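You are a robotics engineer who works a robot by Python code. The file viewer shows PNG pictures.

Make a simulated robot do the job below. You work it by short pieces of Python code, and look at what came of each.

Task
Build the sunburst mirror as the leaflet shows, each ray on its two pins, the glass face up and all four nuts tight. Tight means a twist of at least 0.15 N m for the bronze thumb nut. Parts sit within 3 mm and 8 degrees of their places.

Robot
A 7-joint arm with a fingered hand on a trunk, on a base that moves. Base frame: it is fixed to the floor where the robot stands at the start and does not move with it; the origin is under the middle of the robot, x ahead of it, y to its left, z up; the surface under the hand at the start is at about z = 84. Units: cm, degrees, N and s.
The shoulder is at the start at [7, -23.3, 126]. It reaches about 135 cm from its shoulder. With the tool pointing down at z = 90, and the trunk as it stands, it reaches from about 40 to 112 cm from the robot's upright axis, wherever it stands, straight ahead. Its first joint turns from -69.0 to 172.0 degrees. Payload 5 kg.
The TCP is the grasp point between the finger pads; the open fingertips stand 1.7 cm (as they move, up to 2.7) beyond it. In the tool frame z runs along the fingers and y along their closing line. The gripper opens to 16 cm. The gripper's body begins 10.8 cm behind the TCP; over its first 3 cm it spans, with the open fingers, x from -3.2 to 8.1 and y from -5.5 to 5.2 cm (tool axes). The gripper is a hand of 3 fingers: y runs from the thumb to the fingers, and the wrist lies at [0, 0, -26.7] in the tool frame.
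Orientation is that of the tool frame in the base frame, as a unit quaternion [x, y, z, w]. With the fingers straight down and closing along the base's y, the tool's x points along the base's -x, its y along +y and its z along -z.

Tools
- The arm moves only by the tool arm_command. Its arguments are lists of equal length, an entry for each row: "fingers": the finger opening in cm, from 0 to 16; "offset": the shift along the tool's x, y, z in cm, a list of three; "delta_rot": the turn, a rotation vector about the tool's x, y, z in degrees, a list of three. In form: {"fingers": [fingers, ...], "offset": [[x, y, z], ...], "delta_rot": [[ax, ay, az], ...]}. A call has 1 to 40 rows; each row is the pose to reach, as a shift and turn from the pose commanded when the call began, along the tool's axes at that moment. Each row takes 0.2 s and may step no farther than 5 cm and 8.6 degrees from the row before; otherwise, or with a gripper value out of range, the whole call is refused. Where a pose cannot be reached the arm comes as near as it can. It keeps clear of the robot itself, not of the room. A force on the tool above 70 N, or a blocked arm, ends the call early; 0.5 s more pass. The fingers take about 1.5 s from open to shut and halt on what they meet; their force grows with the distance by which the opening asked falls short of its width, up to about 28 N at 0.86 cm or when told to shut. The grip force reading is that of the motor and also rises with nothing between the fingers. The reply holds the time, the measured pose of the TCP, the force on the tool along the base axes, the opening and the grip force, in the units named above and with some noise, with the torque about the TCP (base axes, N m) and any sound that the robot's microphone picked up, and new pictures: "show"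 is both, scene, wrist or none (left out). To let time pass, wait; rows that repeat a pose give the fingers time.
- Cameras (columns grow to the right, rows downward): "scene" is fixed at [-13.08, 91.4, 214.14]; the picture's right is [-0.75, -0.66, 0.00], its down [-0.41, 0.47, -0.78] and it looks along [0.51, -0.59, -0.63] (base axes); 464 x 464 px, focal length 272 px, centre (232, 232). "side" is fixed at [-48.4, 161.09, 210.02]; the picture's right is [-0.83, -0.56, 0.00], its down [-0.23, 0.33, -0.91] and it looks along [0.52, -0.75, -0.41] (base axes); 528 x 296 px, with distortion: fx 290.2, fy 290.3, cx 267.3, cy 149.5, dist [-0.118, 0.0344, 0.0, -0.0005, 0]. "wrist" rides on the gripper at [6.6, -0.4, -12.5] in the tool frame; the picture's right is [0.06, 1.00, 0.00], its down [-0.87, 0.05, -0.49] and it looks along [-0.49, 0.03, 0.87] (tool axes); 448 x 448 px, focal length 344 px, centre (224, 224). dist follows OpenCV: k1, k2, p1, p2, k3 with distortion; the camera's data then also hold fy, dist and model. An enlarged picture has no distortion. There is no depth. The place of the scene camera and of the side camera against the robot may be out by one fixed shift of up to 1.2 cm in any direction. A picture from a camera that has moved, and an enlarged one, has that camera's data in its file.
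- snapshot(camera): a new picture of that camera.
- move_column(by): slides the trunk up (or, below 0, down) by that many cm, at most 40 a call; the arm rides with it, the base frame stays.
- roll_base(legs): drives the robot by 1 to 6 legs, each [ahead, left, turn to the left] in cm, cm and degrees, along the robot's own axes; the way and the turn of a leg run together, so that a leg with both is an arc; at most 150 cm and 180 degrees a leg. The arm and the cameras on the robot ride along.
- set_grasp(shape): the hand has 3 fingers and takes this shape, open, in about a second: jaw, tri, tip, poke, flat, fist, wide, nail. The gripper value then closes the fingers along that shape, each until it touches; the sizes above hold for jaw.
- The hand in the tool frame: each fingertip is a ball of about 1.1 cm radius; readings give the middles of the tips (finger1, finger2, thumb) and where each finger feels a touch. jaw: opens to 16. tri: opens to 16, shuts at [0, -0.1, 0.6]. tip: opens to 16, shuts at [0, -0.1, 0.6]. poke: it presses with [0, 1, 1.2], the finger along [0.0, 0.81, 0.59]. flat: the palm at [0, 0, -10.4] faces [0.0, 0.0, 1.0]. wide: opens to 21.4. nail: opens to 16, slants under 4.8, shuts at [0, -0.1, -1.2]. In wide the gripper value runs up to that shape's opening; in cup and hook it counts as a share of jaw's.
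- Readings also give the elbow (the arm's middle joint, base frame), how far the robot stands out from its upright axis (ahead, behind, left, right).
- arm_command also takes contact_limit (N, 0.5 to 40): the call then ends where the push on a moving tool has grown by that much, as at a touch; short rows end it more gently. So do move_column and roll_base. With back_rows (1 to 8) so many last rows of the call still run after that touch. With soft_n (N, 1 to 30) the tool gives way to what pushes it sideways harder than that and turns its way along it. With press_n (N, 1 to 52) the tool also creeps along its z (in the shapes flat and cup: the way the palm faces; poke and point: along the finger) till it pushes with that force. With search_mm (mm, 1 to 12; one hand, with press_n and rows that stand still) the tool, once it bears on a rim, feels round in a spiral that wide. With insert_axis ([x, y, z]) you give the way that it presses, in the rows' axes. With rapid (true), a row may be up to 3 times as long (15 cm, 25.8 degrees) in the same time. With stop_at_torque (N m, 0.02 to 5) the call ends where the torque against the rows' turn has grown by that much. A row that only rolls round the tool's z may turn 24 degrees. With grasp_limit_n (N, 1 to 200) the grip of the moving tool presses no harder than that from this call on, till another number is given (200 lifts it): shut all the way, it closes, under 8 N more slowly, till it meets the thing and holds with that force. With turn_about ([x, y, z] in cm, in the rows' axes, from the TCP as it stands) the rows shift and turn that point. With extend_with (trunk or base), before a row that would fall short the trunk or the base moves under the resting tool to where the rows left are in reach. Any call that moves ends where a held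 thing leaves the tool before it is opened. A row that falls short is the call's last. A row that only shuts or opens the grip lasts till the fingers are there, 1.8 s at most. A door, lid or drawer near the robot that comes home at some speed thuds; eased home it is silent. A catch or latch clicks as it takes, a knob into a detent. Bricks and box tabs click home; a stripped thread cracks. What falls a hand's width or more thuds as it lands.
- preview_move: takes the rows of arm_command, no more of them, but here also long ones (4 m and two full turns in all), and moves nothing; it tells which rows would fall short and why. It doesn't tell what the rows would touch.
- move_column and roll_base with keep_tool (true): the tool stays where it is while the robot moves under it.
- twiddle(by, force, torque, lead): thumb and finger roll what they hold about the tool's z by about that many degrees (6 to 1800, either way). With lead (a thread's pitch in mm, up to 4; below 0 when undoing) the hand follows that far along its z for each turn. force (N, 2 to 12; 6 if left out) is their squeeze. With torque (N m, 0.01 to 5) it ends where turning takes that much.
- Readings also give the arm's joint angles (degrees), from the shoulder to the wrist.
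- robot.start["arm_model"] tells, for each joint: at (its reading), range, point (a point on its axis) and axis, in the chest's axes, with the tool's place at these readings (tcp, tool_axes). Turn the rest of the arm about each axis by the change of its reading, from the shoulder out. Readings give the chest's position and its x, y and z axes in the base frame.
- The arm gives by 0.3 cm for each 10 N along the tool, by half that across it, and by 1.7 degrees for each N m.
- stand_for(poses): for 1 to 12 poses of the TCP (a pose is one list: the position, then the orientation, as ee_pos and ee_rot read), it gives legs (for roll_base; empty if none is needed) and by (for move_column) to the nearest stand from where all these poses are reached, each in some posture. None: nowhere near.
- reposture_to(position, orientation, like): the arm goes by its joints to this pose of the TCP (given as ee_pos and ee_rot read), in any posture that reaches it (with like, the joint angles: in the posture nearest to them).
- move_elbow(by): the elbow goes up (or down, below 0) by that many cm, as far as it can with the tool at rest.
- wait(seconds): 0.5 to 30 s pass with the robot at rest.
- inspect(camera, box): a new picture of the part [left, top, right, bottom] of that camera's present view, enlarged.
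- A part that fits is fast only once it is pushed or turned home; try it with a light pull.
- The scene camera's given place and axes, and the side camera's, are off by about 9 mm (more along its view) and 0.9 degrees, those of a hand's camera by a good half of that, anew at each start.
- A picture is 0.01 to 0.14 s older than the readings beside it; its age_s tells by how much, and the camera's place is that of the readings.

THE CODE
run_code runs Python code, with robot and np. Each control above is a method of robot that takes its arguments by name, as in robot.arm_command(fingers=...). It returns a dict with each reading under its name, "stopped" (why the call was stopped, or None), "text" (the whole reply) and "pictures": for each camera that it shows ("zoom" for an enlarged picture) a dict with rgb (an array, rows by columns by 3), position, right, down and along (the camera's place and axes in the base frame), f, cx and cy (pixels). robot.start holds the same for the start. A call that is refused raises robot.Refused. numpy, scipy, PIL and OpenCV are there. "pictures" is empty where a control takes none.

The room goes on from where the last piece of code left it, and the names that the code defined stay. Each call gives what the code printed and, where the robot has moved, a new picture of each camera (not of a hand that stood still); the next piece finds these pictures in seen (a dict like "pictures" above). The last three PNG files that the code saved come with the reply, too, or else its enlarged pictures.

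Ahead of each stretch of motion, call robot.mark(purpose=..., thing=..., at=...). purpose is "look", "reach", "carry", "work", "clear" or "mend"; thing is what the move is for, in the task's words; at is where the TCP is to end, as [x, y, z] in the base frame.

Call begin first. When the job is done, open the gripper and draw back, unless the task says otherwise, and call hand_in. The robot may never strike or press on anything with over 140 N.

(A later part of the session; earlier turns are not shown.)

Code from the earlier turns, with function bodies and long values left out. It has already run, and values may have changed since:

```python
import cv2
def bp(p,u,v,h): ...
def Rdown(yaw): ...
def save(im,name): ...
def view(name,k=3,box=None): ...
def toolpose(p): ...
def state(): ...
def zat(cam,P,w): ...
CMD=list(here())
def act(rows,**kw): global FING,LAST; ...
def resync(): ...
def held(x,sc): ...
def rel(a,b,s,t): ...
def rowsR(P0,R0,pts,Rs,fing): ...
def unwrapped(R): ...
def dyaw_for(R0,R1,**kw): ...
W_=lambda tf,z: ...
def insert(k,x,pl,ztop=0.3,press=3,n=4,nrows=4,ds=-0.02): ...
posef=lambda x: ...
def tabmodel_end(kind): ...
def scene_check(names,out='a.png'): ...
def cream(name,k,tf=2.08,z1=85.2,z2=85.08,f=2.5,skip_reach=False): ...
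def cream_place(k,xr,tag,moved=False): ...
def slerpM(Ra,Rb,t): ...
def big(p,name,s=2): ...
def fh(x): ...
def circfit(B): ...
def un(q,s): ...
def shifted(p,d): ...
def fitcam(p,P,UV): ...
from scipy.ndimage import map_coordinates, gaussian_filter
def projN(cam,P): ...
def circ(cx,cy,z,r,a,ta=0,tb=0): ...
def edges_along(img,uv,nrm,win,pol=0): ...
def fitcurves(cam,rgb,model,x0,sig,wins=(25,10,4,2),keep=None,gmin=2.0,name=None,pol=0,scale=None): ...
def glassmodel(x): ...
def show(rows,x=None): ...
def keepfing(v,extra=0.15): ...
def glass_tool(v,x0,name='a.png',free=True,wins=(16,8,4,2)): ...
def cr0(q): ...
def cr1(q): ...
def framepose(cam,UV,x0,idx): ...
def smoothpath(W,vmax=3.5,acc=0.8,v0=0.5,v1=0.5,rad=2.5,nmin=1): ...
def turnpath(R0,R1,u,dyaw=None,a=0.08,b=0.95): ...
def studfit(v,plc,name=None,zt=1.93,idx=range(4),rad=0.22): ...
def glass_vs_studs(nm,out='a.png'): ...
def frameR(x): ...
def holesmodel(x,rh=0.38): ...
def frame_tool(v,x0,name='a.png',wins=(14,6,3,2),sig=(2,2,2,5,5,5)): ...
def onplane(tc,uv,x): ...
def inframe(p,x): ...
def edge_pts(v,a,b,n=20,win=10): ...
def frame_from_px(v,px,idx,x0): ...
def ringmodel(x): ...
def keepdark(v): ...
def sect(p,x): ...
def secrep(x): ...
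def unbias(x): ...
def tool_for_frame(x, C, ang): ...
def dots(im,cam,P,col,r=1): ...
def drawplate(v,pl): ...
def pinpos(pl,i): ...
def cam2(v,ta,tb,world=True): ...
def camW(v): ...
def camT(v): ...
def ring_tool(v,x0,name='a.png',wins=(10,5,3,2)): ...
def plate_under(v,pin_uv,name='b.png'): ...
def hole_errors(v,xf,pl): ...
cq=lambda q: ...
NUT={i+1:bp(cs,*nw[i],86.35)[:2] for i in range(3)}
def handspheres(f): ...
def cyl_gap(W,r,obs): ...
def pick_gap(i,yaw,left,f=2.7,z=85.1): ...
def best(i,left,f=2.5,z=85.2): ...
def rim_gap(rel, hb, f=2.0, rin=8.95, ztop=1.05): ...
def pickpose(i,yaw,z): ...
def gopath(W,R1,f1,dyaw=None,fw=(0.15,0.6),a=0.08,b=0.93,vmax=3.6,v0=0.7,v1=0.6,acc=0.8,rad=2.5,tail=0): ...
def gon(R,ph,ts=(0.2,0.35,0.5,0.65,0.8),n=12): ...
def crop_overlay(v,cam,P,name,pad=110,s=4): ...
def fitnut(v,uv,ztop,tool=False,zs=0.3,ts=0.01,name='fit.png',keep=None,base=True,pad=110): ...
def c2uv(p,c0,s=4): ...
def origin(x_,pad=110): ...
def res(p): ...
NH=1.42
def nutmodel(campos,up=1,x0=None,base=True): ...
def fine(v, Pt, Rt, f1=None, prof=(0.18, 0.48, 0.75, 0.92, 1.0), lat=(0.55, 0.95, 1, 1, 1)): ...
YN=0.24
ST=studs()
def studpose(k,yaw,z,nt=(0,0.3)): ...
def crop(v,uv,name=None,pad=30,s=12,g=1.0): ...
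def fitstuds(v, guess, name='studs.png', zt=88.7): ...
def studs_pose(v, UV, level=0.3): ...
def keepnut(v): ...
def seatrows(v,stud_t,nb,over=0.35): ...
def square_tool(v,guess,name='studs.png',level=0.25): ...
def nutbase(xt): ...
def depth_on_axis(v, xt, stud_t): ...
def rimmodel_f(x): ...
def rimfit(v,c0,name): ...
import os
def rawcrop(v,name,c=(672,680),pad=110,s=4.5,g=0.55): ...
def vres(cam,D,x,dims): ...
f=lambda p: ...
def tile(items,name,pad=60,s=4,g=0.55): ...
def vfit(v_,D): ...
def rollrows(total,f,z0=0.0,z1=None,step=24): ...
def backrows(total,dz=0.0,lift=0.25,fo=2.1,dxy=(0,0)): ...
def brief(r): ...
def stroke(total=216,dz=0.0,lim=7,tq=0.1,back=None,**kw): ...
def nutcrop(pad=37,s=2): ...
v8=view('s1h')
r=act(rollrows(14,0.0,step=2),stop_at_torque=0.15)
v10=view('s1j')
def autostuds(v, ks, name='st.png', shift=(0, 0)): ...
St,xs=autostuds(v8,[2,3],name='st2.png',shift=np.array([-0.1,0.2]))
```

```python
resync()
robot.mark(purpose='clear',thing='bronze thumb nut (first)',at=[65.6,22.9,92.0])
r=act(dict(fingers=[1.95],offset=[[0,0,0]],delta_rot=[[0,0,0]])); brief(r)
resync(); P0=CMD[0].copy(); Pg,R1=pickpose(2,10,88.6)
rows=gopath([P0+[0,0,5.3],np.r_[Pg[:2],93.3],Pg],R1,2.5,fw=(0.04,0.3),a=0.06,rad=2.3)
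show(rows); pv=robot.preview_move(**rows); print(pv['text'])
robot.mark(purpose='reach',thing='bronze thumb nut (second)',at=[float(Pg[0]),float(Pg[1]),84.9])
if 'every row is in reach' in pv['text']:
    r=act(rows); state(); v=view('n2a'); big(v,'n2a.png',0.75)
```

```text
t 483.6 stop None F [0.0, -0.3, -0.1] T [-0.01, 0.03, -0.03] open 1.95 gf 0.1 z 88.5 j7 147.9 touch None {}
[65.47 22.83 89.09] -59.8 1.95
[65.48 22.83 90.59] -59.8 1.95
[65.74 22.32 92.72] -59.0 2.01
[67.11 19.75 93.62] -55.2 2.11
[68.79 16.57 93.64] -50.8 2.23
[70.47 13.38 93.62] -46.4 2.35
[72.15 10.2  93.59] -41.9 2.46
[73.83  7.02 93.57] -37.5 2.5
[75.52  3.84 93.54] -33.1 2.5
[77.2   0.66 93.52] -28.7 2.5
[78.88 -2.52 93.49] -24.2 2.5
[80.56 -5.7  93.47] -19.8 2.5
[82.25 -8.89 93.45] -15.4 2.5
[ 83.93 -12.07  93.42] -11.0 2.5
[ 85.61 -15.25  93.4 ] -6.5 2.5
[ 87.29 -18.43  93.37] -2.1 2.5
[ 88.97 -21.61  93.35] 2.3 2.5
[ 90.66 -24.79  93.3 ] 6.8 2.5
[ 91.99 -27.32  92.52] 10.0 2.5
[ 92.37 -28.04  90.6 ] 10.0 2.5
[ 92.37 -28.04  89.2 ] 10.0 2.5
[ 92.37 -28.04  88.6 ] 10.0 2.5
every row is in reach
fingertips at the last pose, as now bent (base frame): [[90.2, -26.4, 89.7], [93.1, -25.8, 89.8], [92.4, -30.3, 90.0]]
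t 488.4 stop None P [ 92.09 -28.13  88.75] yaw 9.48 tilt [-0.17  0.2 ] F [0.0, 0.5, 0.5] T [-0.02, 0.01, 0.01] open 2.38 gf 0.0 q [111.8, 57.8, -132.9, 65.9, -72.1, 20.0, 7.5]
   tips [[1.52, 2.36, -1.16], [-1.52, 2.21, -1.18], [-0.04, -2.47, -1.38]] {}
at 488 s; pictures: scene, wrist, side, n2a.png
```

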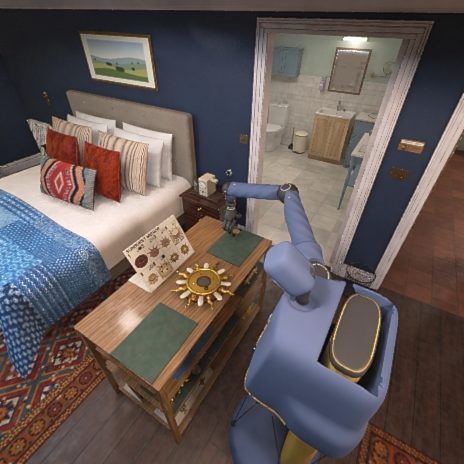

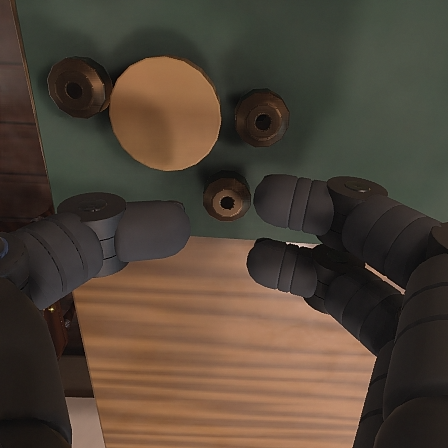

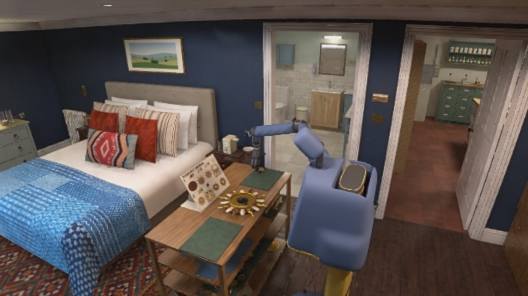

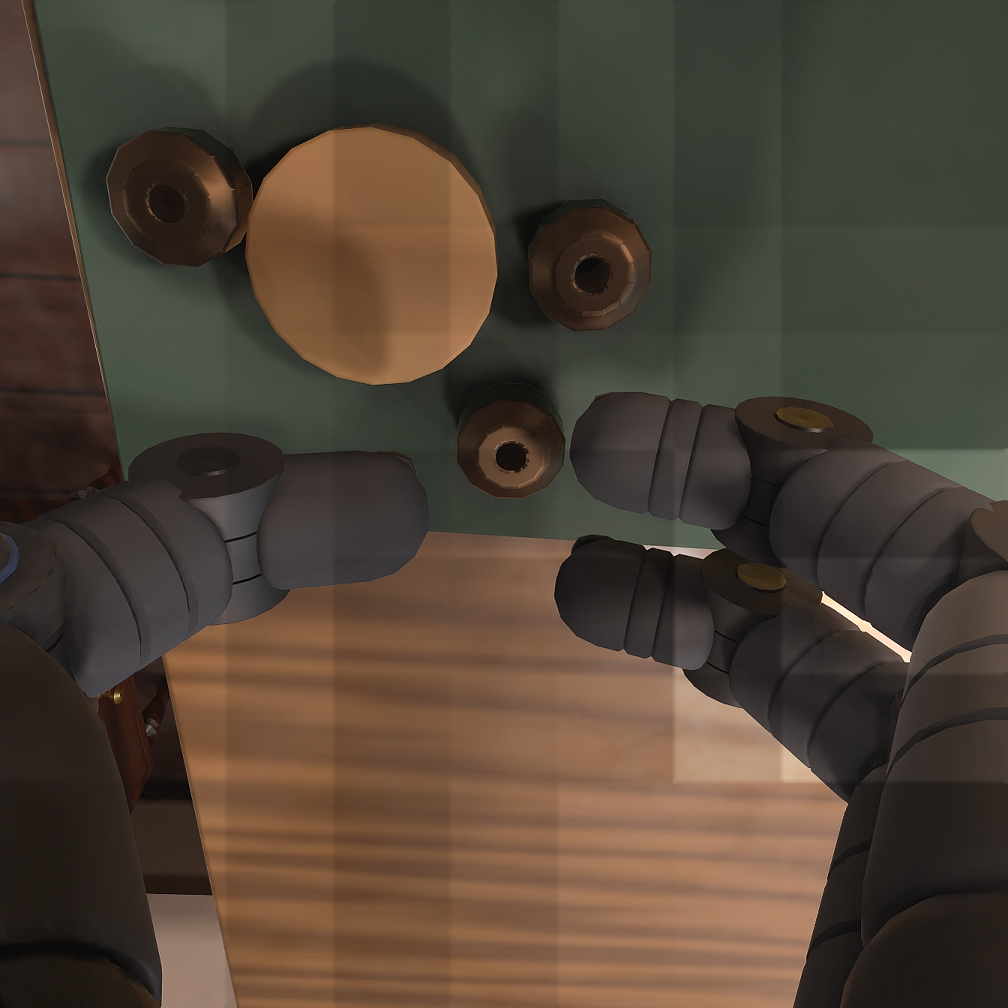

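```python
x2=fitnut(v,(511/0.75,456/0.75),86.3,zs=0.15,name='f2.png')
x1=fitnut(v,(593/0.75,274/0.75),x2[2],zs=0.15,name='f1.png')
x4=fitnut(v,(167/0.75,204/0.75),x2[2],zs=0.15,name='tmp.png')
cam=camW(v)
def fitpuck(v,uv,z):
    cam=camW(v); c=bp(cam,uv[0],uv[1],z); a=np.radians(np.arange(0,360,5))
    m=lambda x:(np.c_[x[0]+x[2]*np.cos(a),x[1]+x[2]*np.sin(a),0*a+z],np.c_[x[0]+x[2]*np.cos(a+.01),x[1]+x[2]*np.sin(a+.01),0*a+z])
    return fitcurves(cam,v['rgb'],m,[c[0],c[1],2.48],[1,1,0.1],wins=(10,5,3))
xp=fitpuck(v,(372/0.75,256/0.75),x2[2]); print(toolpose(v)[0])
os.remove('tmp.png')
pz=zat('scene',[68.5,21,88],22); save(cv2.resize(pz['rgb'],None,fx=2,fy=2,interpolation=cv2.INTER_CUBIC),'sc.png')
```

```text
fit [ 92.312 -27.751  86.475  -3.886  -0.      0.   ] n 149 med 0.4 inl 115
fit [ 88.077 -27.163  86.521   1.743   0.      0.   ] n 149 med 0.36 inl 119
fit [ 88.697 -35.328  86.527  -5.309   0.     -0.   ] n 149 med 0.67 inl 92
fit [ 88.936 -31.396   2.444] n 72 med 0.46 inl 60
[ 92.086 -28.13   88.752]
at 488 s; pictures: f2.png, f1.png, sc.png
```

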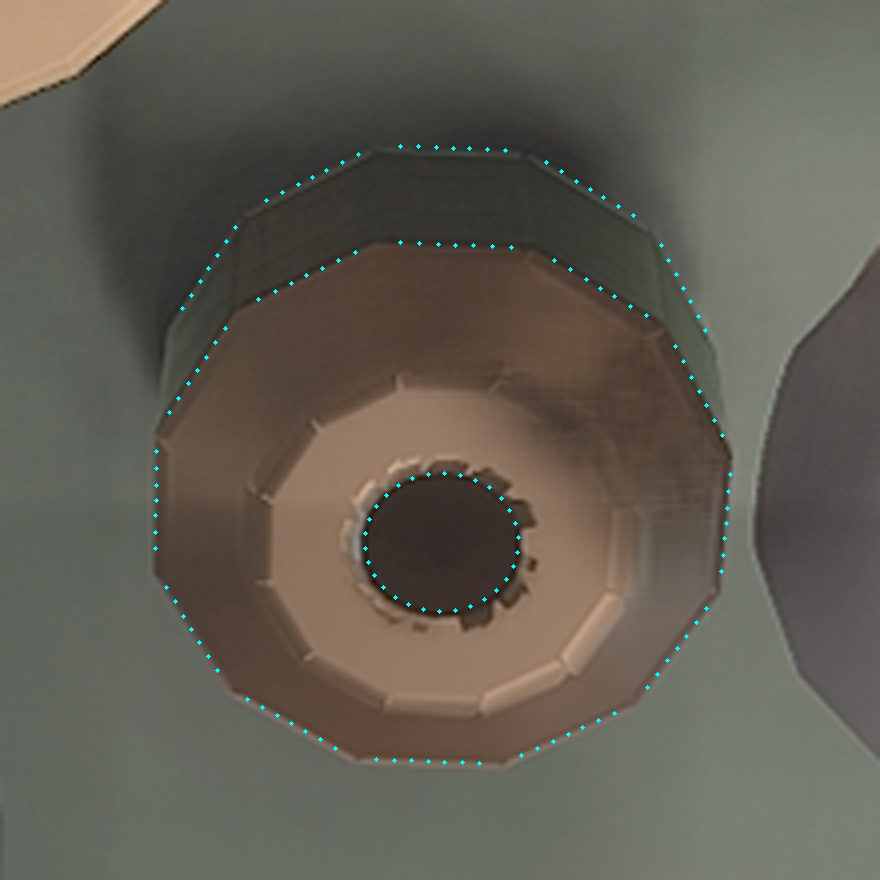

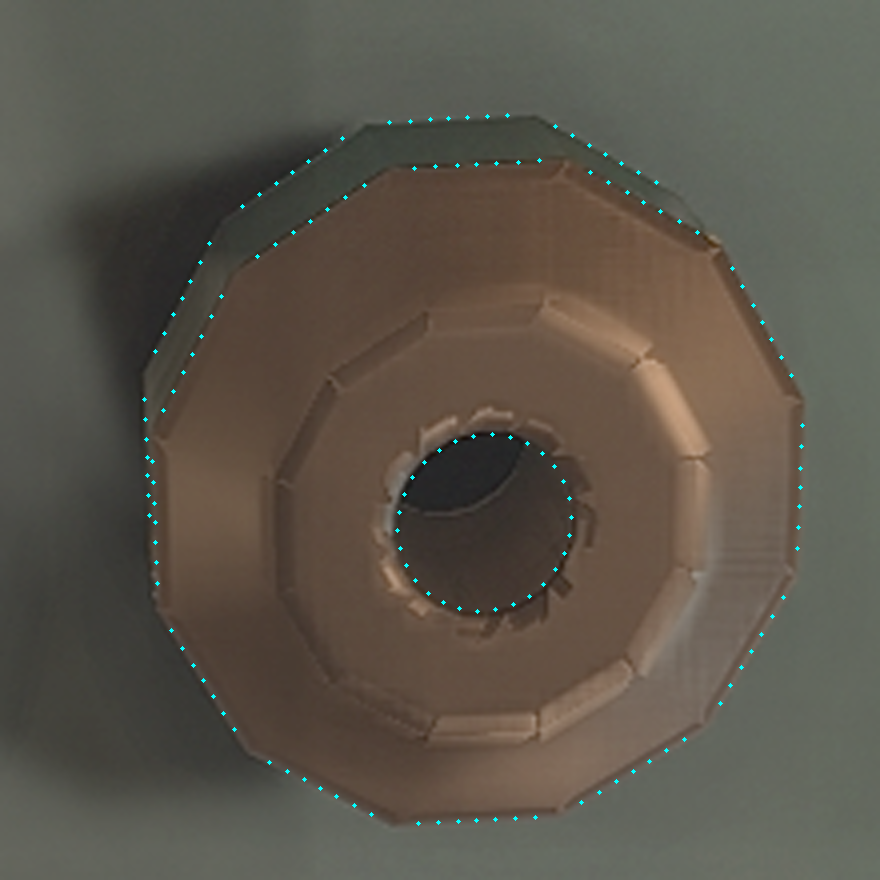

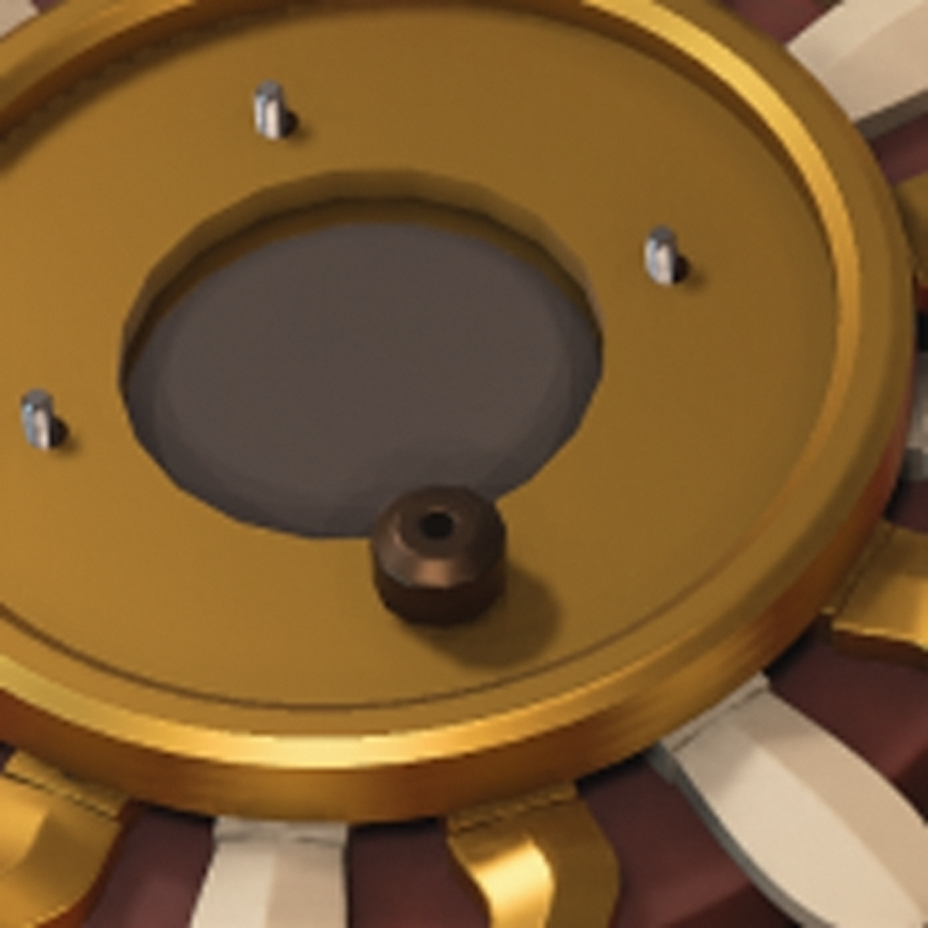

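```python
NUT[1]=x1[:2].copy(); NUT[2]=x2[:2].copy(); NUT[4]=x4[:2].copy(); PUCK=xp[:2].copy()
ys=np.arange(0,22,1.); g=[pick_gap(2,y,(1,2,4),2.4,84.95) for y in ys]; yb=ys[int(np.argmax(g))]; print(yb,max(g))
def grab(v,xy,ztop,yaw,up=0.12):
    Rt=Rdown(yaw).as_matrix(); Pt=np.r_[xy,ztop-NH+0.02+up]-Rt@np.array([0,YN,0])
    rows=fine(v,Pt,Rt); print(rows['offset'][-1],rows['delta_rot'][-1])
    r=act(rows,contact_limit=4); brief(r)
    if r['stopped']: return r
    r=act(dict(fingers=[0.0],offset=[[0,0,0]],delta_rot=[[0,0,0]]),grasp_limit_n=6); brief(r); print(r['fingertips'])
    return r
r=grab(v,x2[:2],86.49,yb)
vc=view('n2c'); big(vc,'n2c.png',0.75)
xt=fitnut(vc,(508/0.75,527/0.75),-1.3,tool=True,zs=0.1,ts=3,name='ft.png',keep=keepnut(vc))
```

```text
11.0 0.3458680915885206
[-0.3, 0.082, 3.542] [0.23, -0.128, -1.521]
t 490.4 stop None F [0.0, 0.7, -0.8] T [0.03, 0.02, 0.0] open 2.38 gf 0.0 z 85.01 j7 5.5 touch None {}
t 491.7 stop None F [-0.6, 0.0, 0.1] T [0.0, -0.02, 0.01] open 1.45 gf 4.9 z 85.0 j7 5.6 touch [[0.93, 1.01, -0.79], [-0.88, 1.08, -1.06], [-0.06, -0.9, -1.21]] {}
[[1.44, 1.72, -1.17], [-1.52, 1.73, -1.3], [-0.05, -1.92, -1.38]]
fit [ 0.08   0.248 -1.369 11.626  0.7   -0.449] n 88 med 0.26 inl 64
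at 492 s; pictures: scene, wrist, side, n2c.png, ft.png
```

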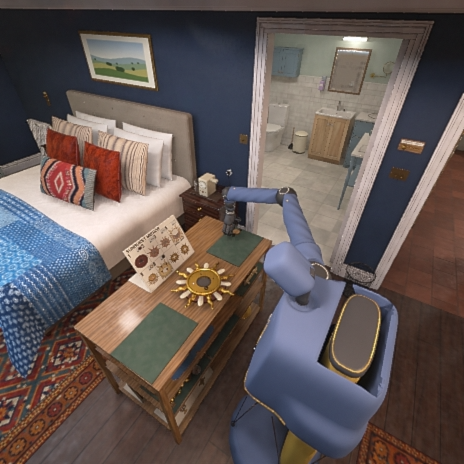

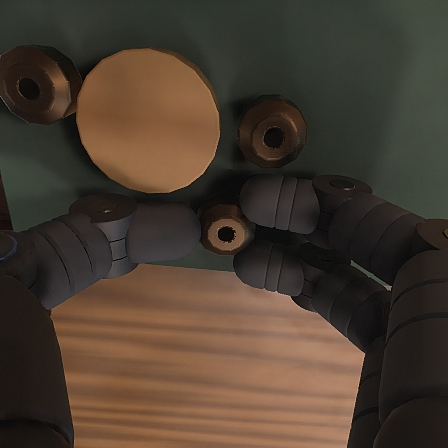

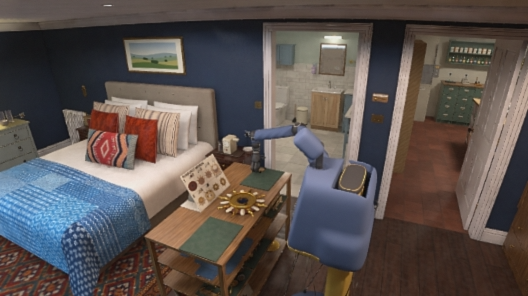

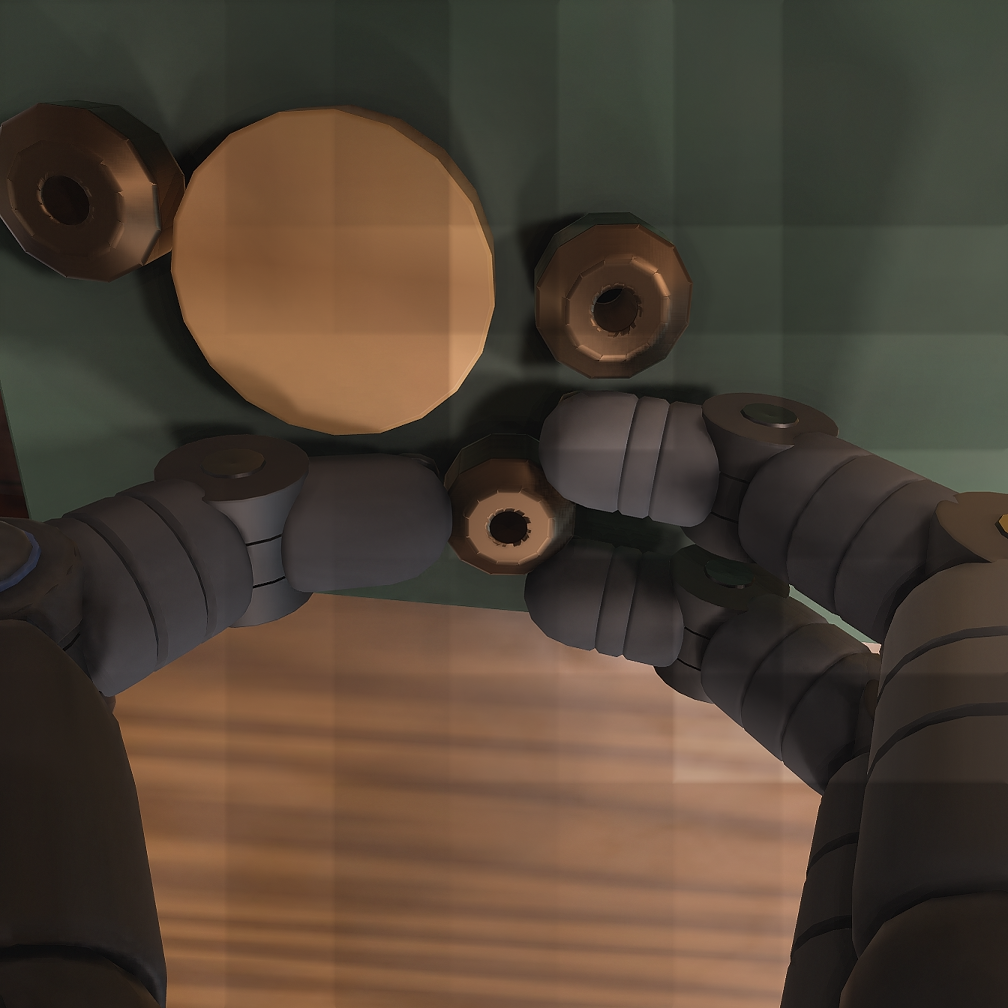

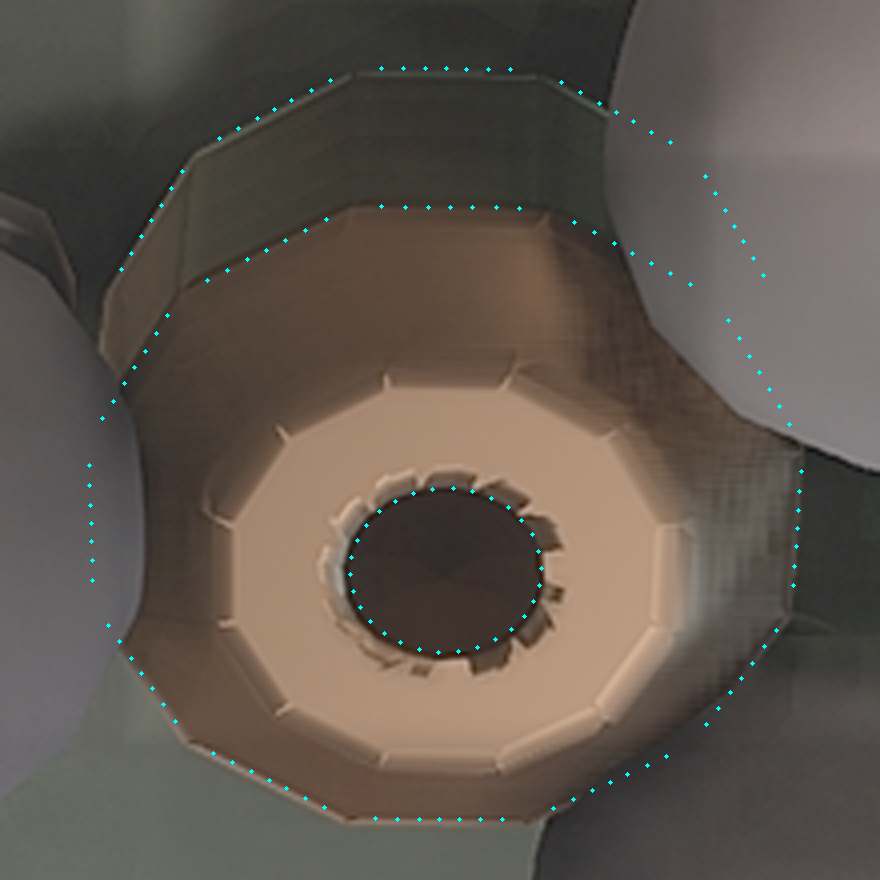

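```python
def tostud(k,yaw,dyaw=None,label=''):
    Pg,R1=studpose(k,yaw,92.0,(0.0,0.2)); P0=CMD[0].copy()
    rows=gopath([P0+[0,0,8.6],np.r_[Pg[:2],94.2],Pg],R1,0.0,v0=0.6,acc=0.6,rad=3.0,dyaw=dyaw,a=0.1)
    pv=robot.preview_move(**rows); print(len(rows['fingers']),pv['text'])
    if 'every row is in reach' not in pv['text']: return None
    robot.mark(purpose='carry',thing='bronze thumb nut '+label,at=[float(Pg[0]),float(Pg[1]),88.4])
    r=act(rows); state(); return r
r=tostud(3,-8,label='(second)')
v=view('s3a'); big(v,'s3a.png',0.75)
St,xs=autostuds(v,[3,0,2]); print(St[3].round(3))
xt=fitnut(v,(504/0.75,527/0.75),-1.35,tool=True,zs=0.1,ts=3,name='ft.png',keep=keepnut(v)); print(nutbase(xt).round(3))
```

```text
21 every row is in reach
fingertips at the last pose, as now bent (base frame): [[74.9, 18.8, 93.1], [77.9, 18.4, 93.1], [75.9, 15.0, 93.3]]
t 496.4 stop None P [76.16 16.97 91.96] yaw -8.02 tilt [ 0.01 -0.27] F [0.7, 0.1, 0.3] T [0.02, 0.01, 0.02] open 1.37 gf 5.3 q [112.6, 45.3, -119.2, 110.7, -73.0, 9.9, 80.9]
   tips [[1.44, 1.72, -1.17], [-1.52, 1.73, -1.3], [-0.05, -1.92, -1.38]] {'touch': [[0.93, 1.06, -0.75], [-0.91, 0.99, -0.83], [-0.12, -0.93, -1.22]]}
fit [75.918 17.086  0.197] n 36 med 0.09 inl 36
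fit [73.446 25.239  0.204] n 36 med 0.39 inl 33
fit [67.776 14.604  0.198] n 18 med 0.13 inl 16
square [70.602 19.911 88.766 -0.013  0.068  0.032] res [ 0.   0.2 -0.1 -0.1  0.1 -0.1]
[0.278 0.098 3.199]
fit [-0.014  0.272 -1.272 11.912  3.125  1.195] n 87 med 0.22 inl 68
[0.016 0.195 0.146]
at 496 s; pictures: scene, wrist, side, s3a.png, st.png, ft.png
```

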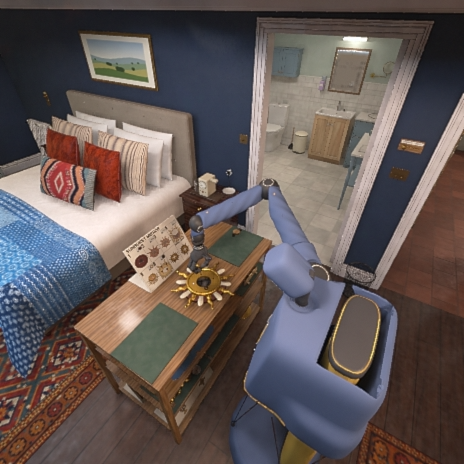

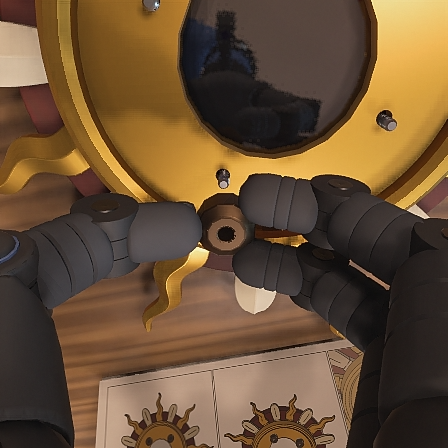

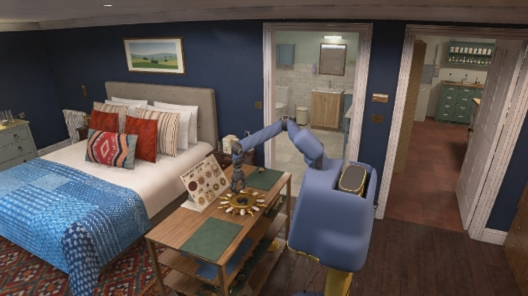

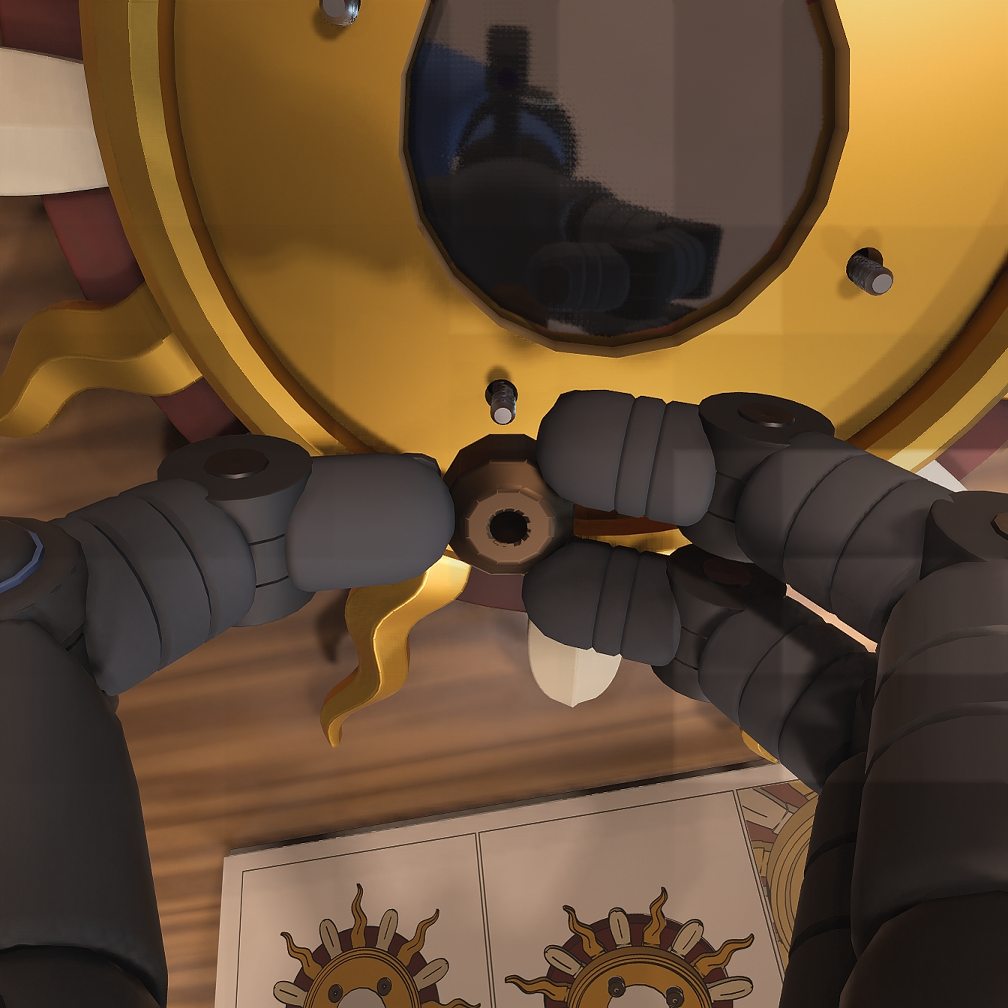

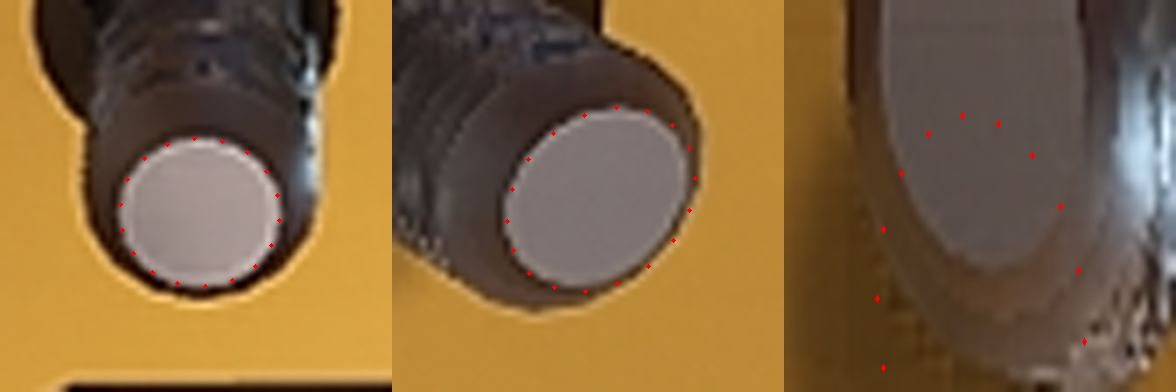

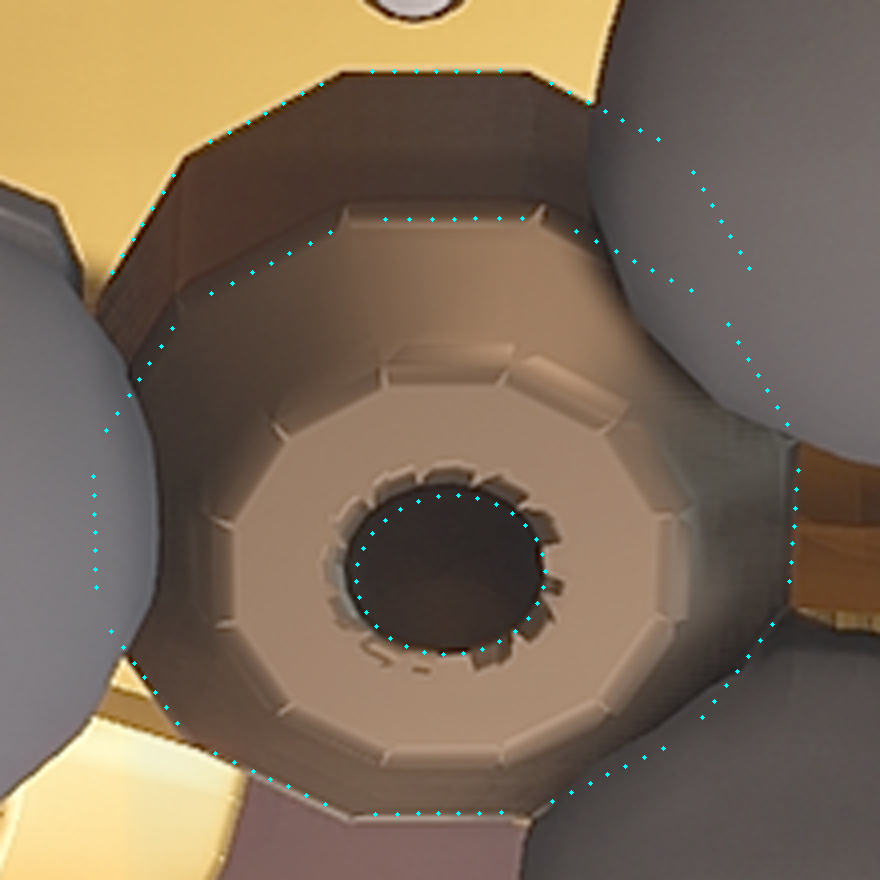

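```python
rows=seatrows(v,St[3],[0.14,0.215,0.05],over=0.55); print(rows['offset'])
r=act(rows,contact_limit=3); print(r['text'])
v2=view('s3b'); big(v2,'s3b.png',0.75)
S2,xs=autostuds(v2,[0],shift=xs[:2]-[70.86,19.93]); print(S2[3].round(3))
f2=rimfit(v2,S2.mean(0)+[0.1,-0.08,0.87],'r.png'); fa=rimfit(v,St.mean(0)+[0.1,-0.08,0.87],'tmp.png'); os.remove('tmp.png')
print('stud by the rim',(St[3]+f2[:3]-fa[:3]).round(3))
xt=fitnut(v2,(508/0.75,527/0.75),-1.35,tool=True,zs=0.1,ts=3,name='ft.png',keep=keepnut(v2)); print(nutbase(xt).round(3))
```

```text
[[0.068, -0.063, 0.63], [0.123, -0.111, 1.512], [0.137, -0.121, 2.268], [0.138, -0.119, 2.7], [0.138, -0.118, 2.95], [0.138, -0.117, 3.1], [0.138, -0.117, 3.23], [0.138, -0.116, 3.32], [0.138, -0.116, 3.41], [0.138, -0.115, 3.5], [0.138, -0.115, 3.59], [0.138, -0.115, 3.68]]
t: 499.6
ee_pos: [76.08, 16.92, 88.4]
ee_rot: [0.071, 0.998, -0.001, 0.0]
ft_force: [0.7, 3.8, -0.4]
wrist_torque: [0.04, -0.01, -0.01]
opening: 1.36
grasp_force: 6.3
shape: nail
fingertips: [[1.44, 1.72, -1.17], [-1.52, 1.73, -1.3], [-0.05, -1.92, -1.38]]
touch: [[0.94, 1.02, -0.34], [-0.96, 1.0, -0.44], [-0.1, -0.95, -1.23]]
joint angles: [109.7, 45.5, -119.6, 110.4, -71.3, 7.2, 80.6]
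elbow: [56.99, -19.0, 137.97]
joints allow a turn about the tool's z of: [90.0, -250.0]
trunk travel left (down, up): [-64.8, 29.2]
robot x, y, heading: [0.34, 32.71, 9.9]
stands out: [77.9, 28.0, 28.0, 71.3]
chest position: [0.8, 32.56, 125.76]
chest axes: [[0.9849, 0.1733, -0.0045], [-0.1733, 0.9849, 0.0042], [0.0051, -0.0033, 1.0]]
stopped in row 12: the force on the tool changed by as much as was asked; the commanded pose now lies on the row's line, as far along as the tool got
fit [73.526 25.212  0.196] n 36 med 0.1 inl 36
square [70.704 19.917 88.7   -0.     0.    -0.   ] res [0. 0.]
[ 0.14   0.238 -0.294]
fit [ 6.045  2.165  0.647 -0.035 -1.547] n 54 med 0.22 inl 50
fit [ 6.067  2.087  4.04  -0.333  0.15 ] n 57 med 0.27 inl 53
stud by the rim [ 0.257  0.176 -0.194]
fit [ 0.113  0.215 -1.426 11.249 -0.633 -0.854] n 87 med 0.35 inl 63
[ 0.092  0.231 -0.006]
at 500 s; pictures: scene, wrist, side, st.png, r.png, ft.png
```

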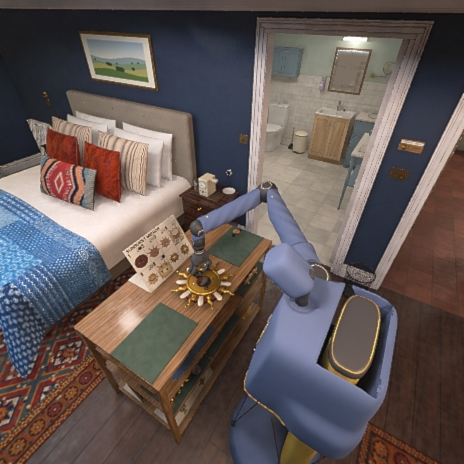

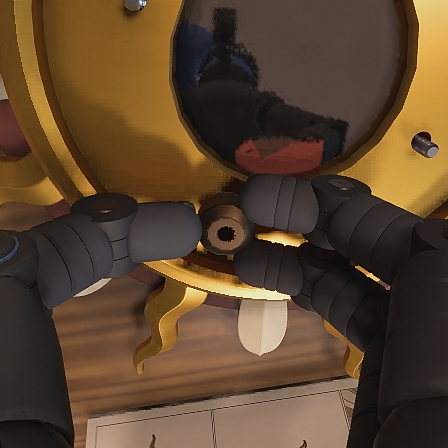

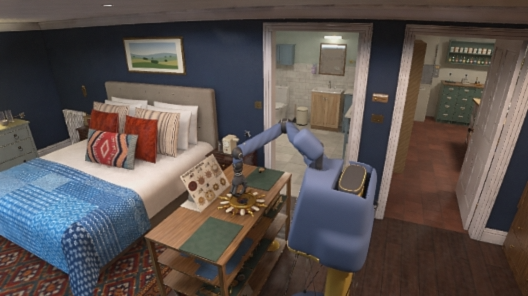

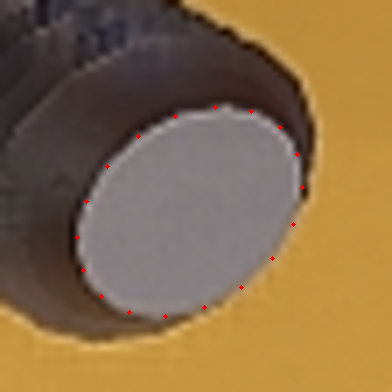

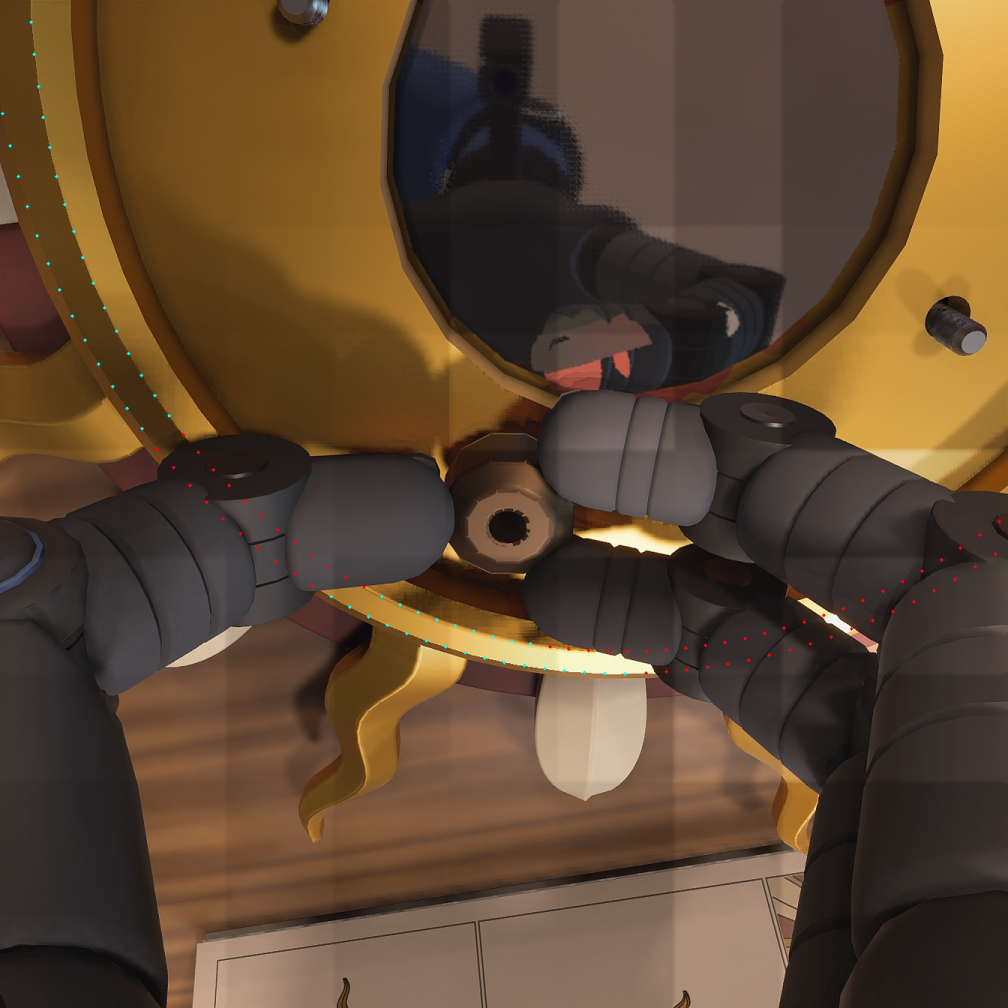

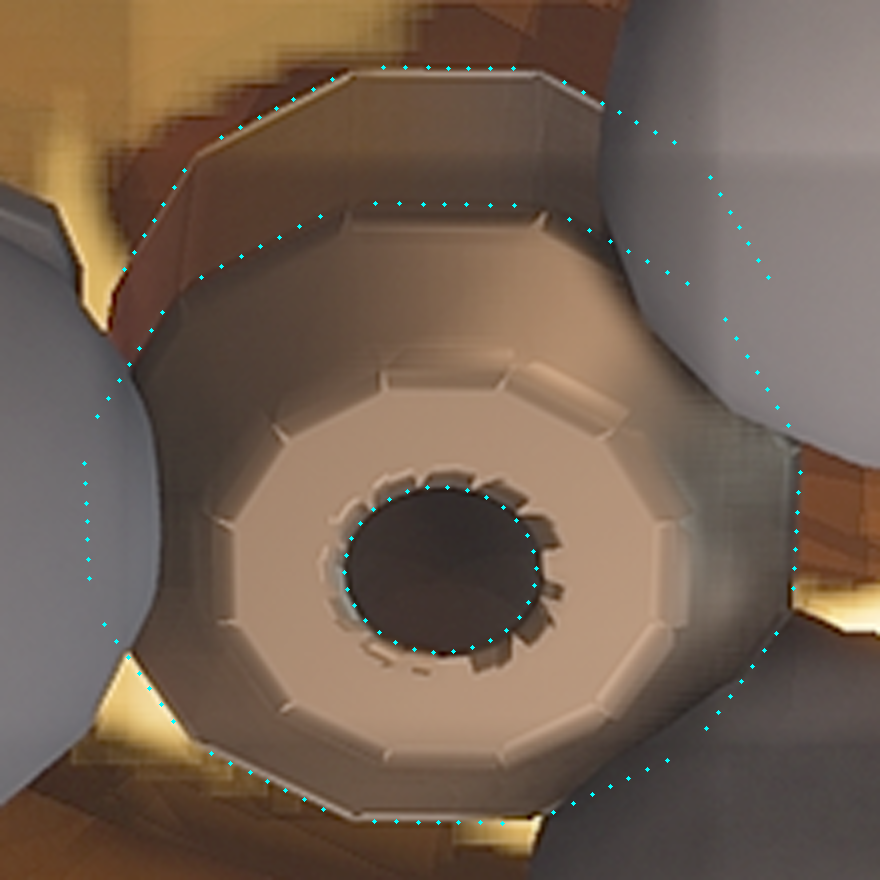

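```python
robot.mark(purpose='work',thing='bronze thumb nut (second)',at=[76.1,17.1,88.6])
n=4
r=act(dict(fingers=[0.0]*n,offset=[[0,0.06,0]]*n,delta_rot=[[0,0,7.0*(i+1)] for i in range(n)]),press_n=3,turn_about=[0,0.24,0]); brief(r)
v3=view('s3c'); big(v3,'s3c.png',0.75)
S3,xs=autostuds(v3,[0,2],shift=xs[:2]-[70.86,19.93]); print(S3[3].round(3))
xt=fitnut(v3,(508/0.75,527/0.75),-1.35,tool=True,zs=0.1,ts=3,name='ft.png',keep=keepnut(v3)); print(nutbase(xt).round(3))
```

```text
t 500.9 stop None F [1.1, 1.0, 4.2] T [0.04, -0.02, 0.0] open 1.38 gf 5.9 z 88.32 j7 108.3 touch [[0.89, 0.94, -0.34], [-0.94, 1.02, -0.48], [0.03, -1.05, -1.13]] {}
fit [73.52  25.497  0.197] n 36 med 0.03 inl 36
fit [67.837 14.873  0.197] n 36 med 0.18 inl 36
square [70.675 20.189 88.752 -0.092  0.    -0.   ] res [-0. -0.  0.  0.]
[ 0.13   0.182 -0.385]
fit [-0.058  0.208 -1.292 10.82   1.075  1.267] n 86 med 0.54 inl 62
[-0.027  0.181  0.127]
at 501 s; pictures: scene, wrist, side, s3c.png, st.png, ft.png
```

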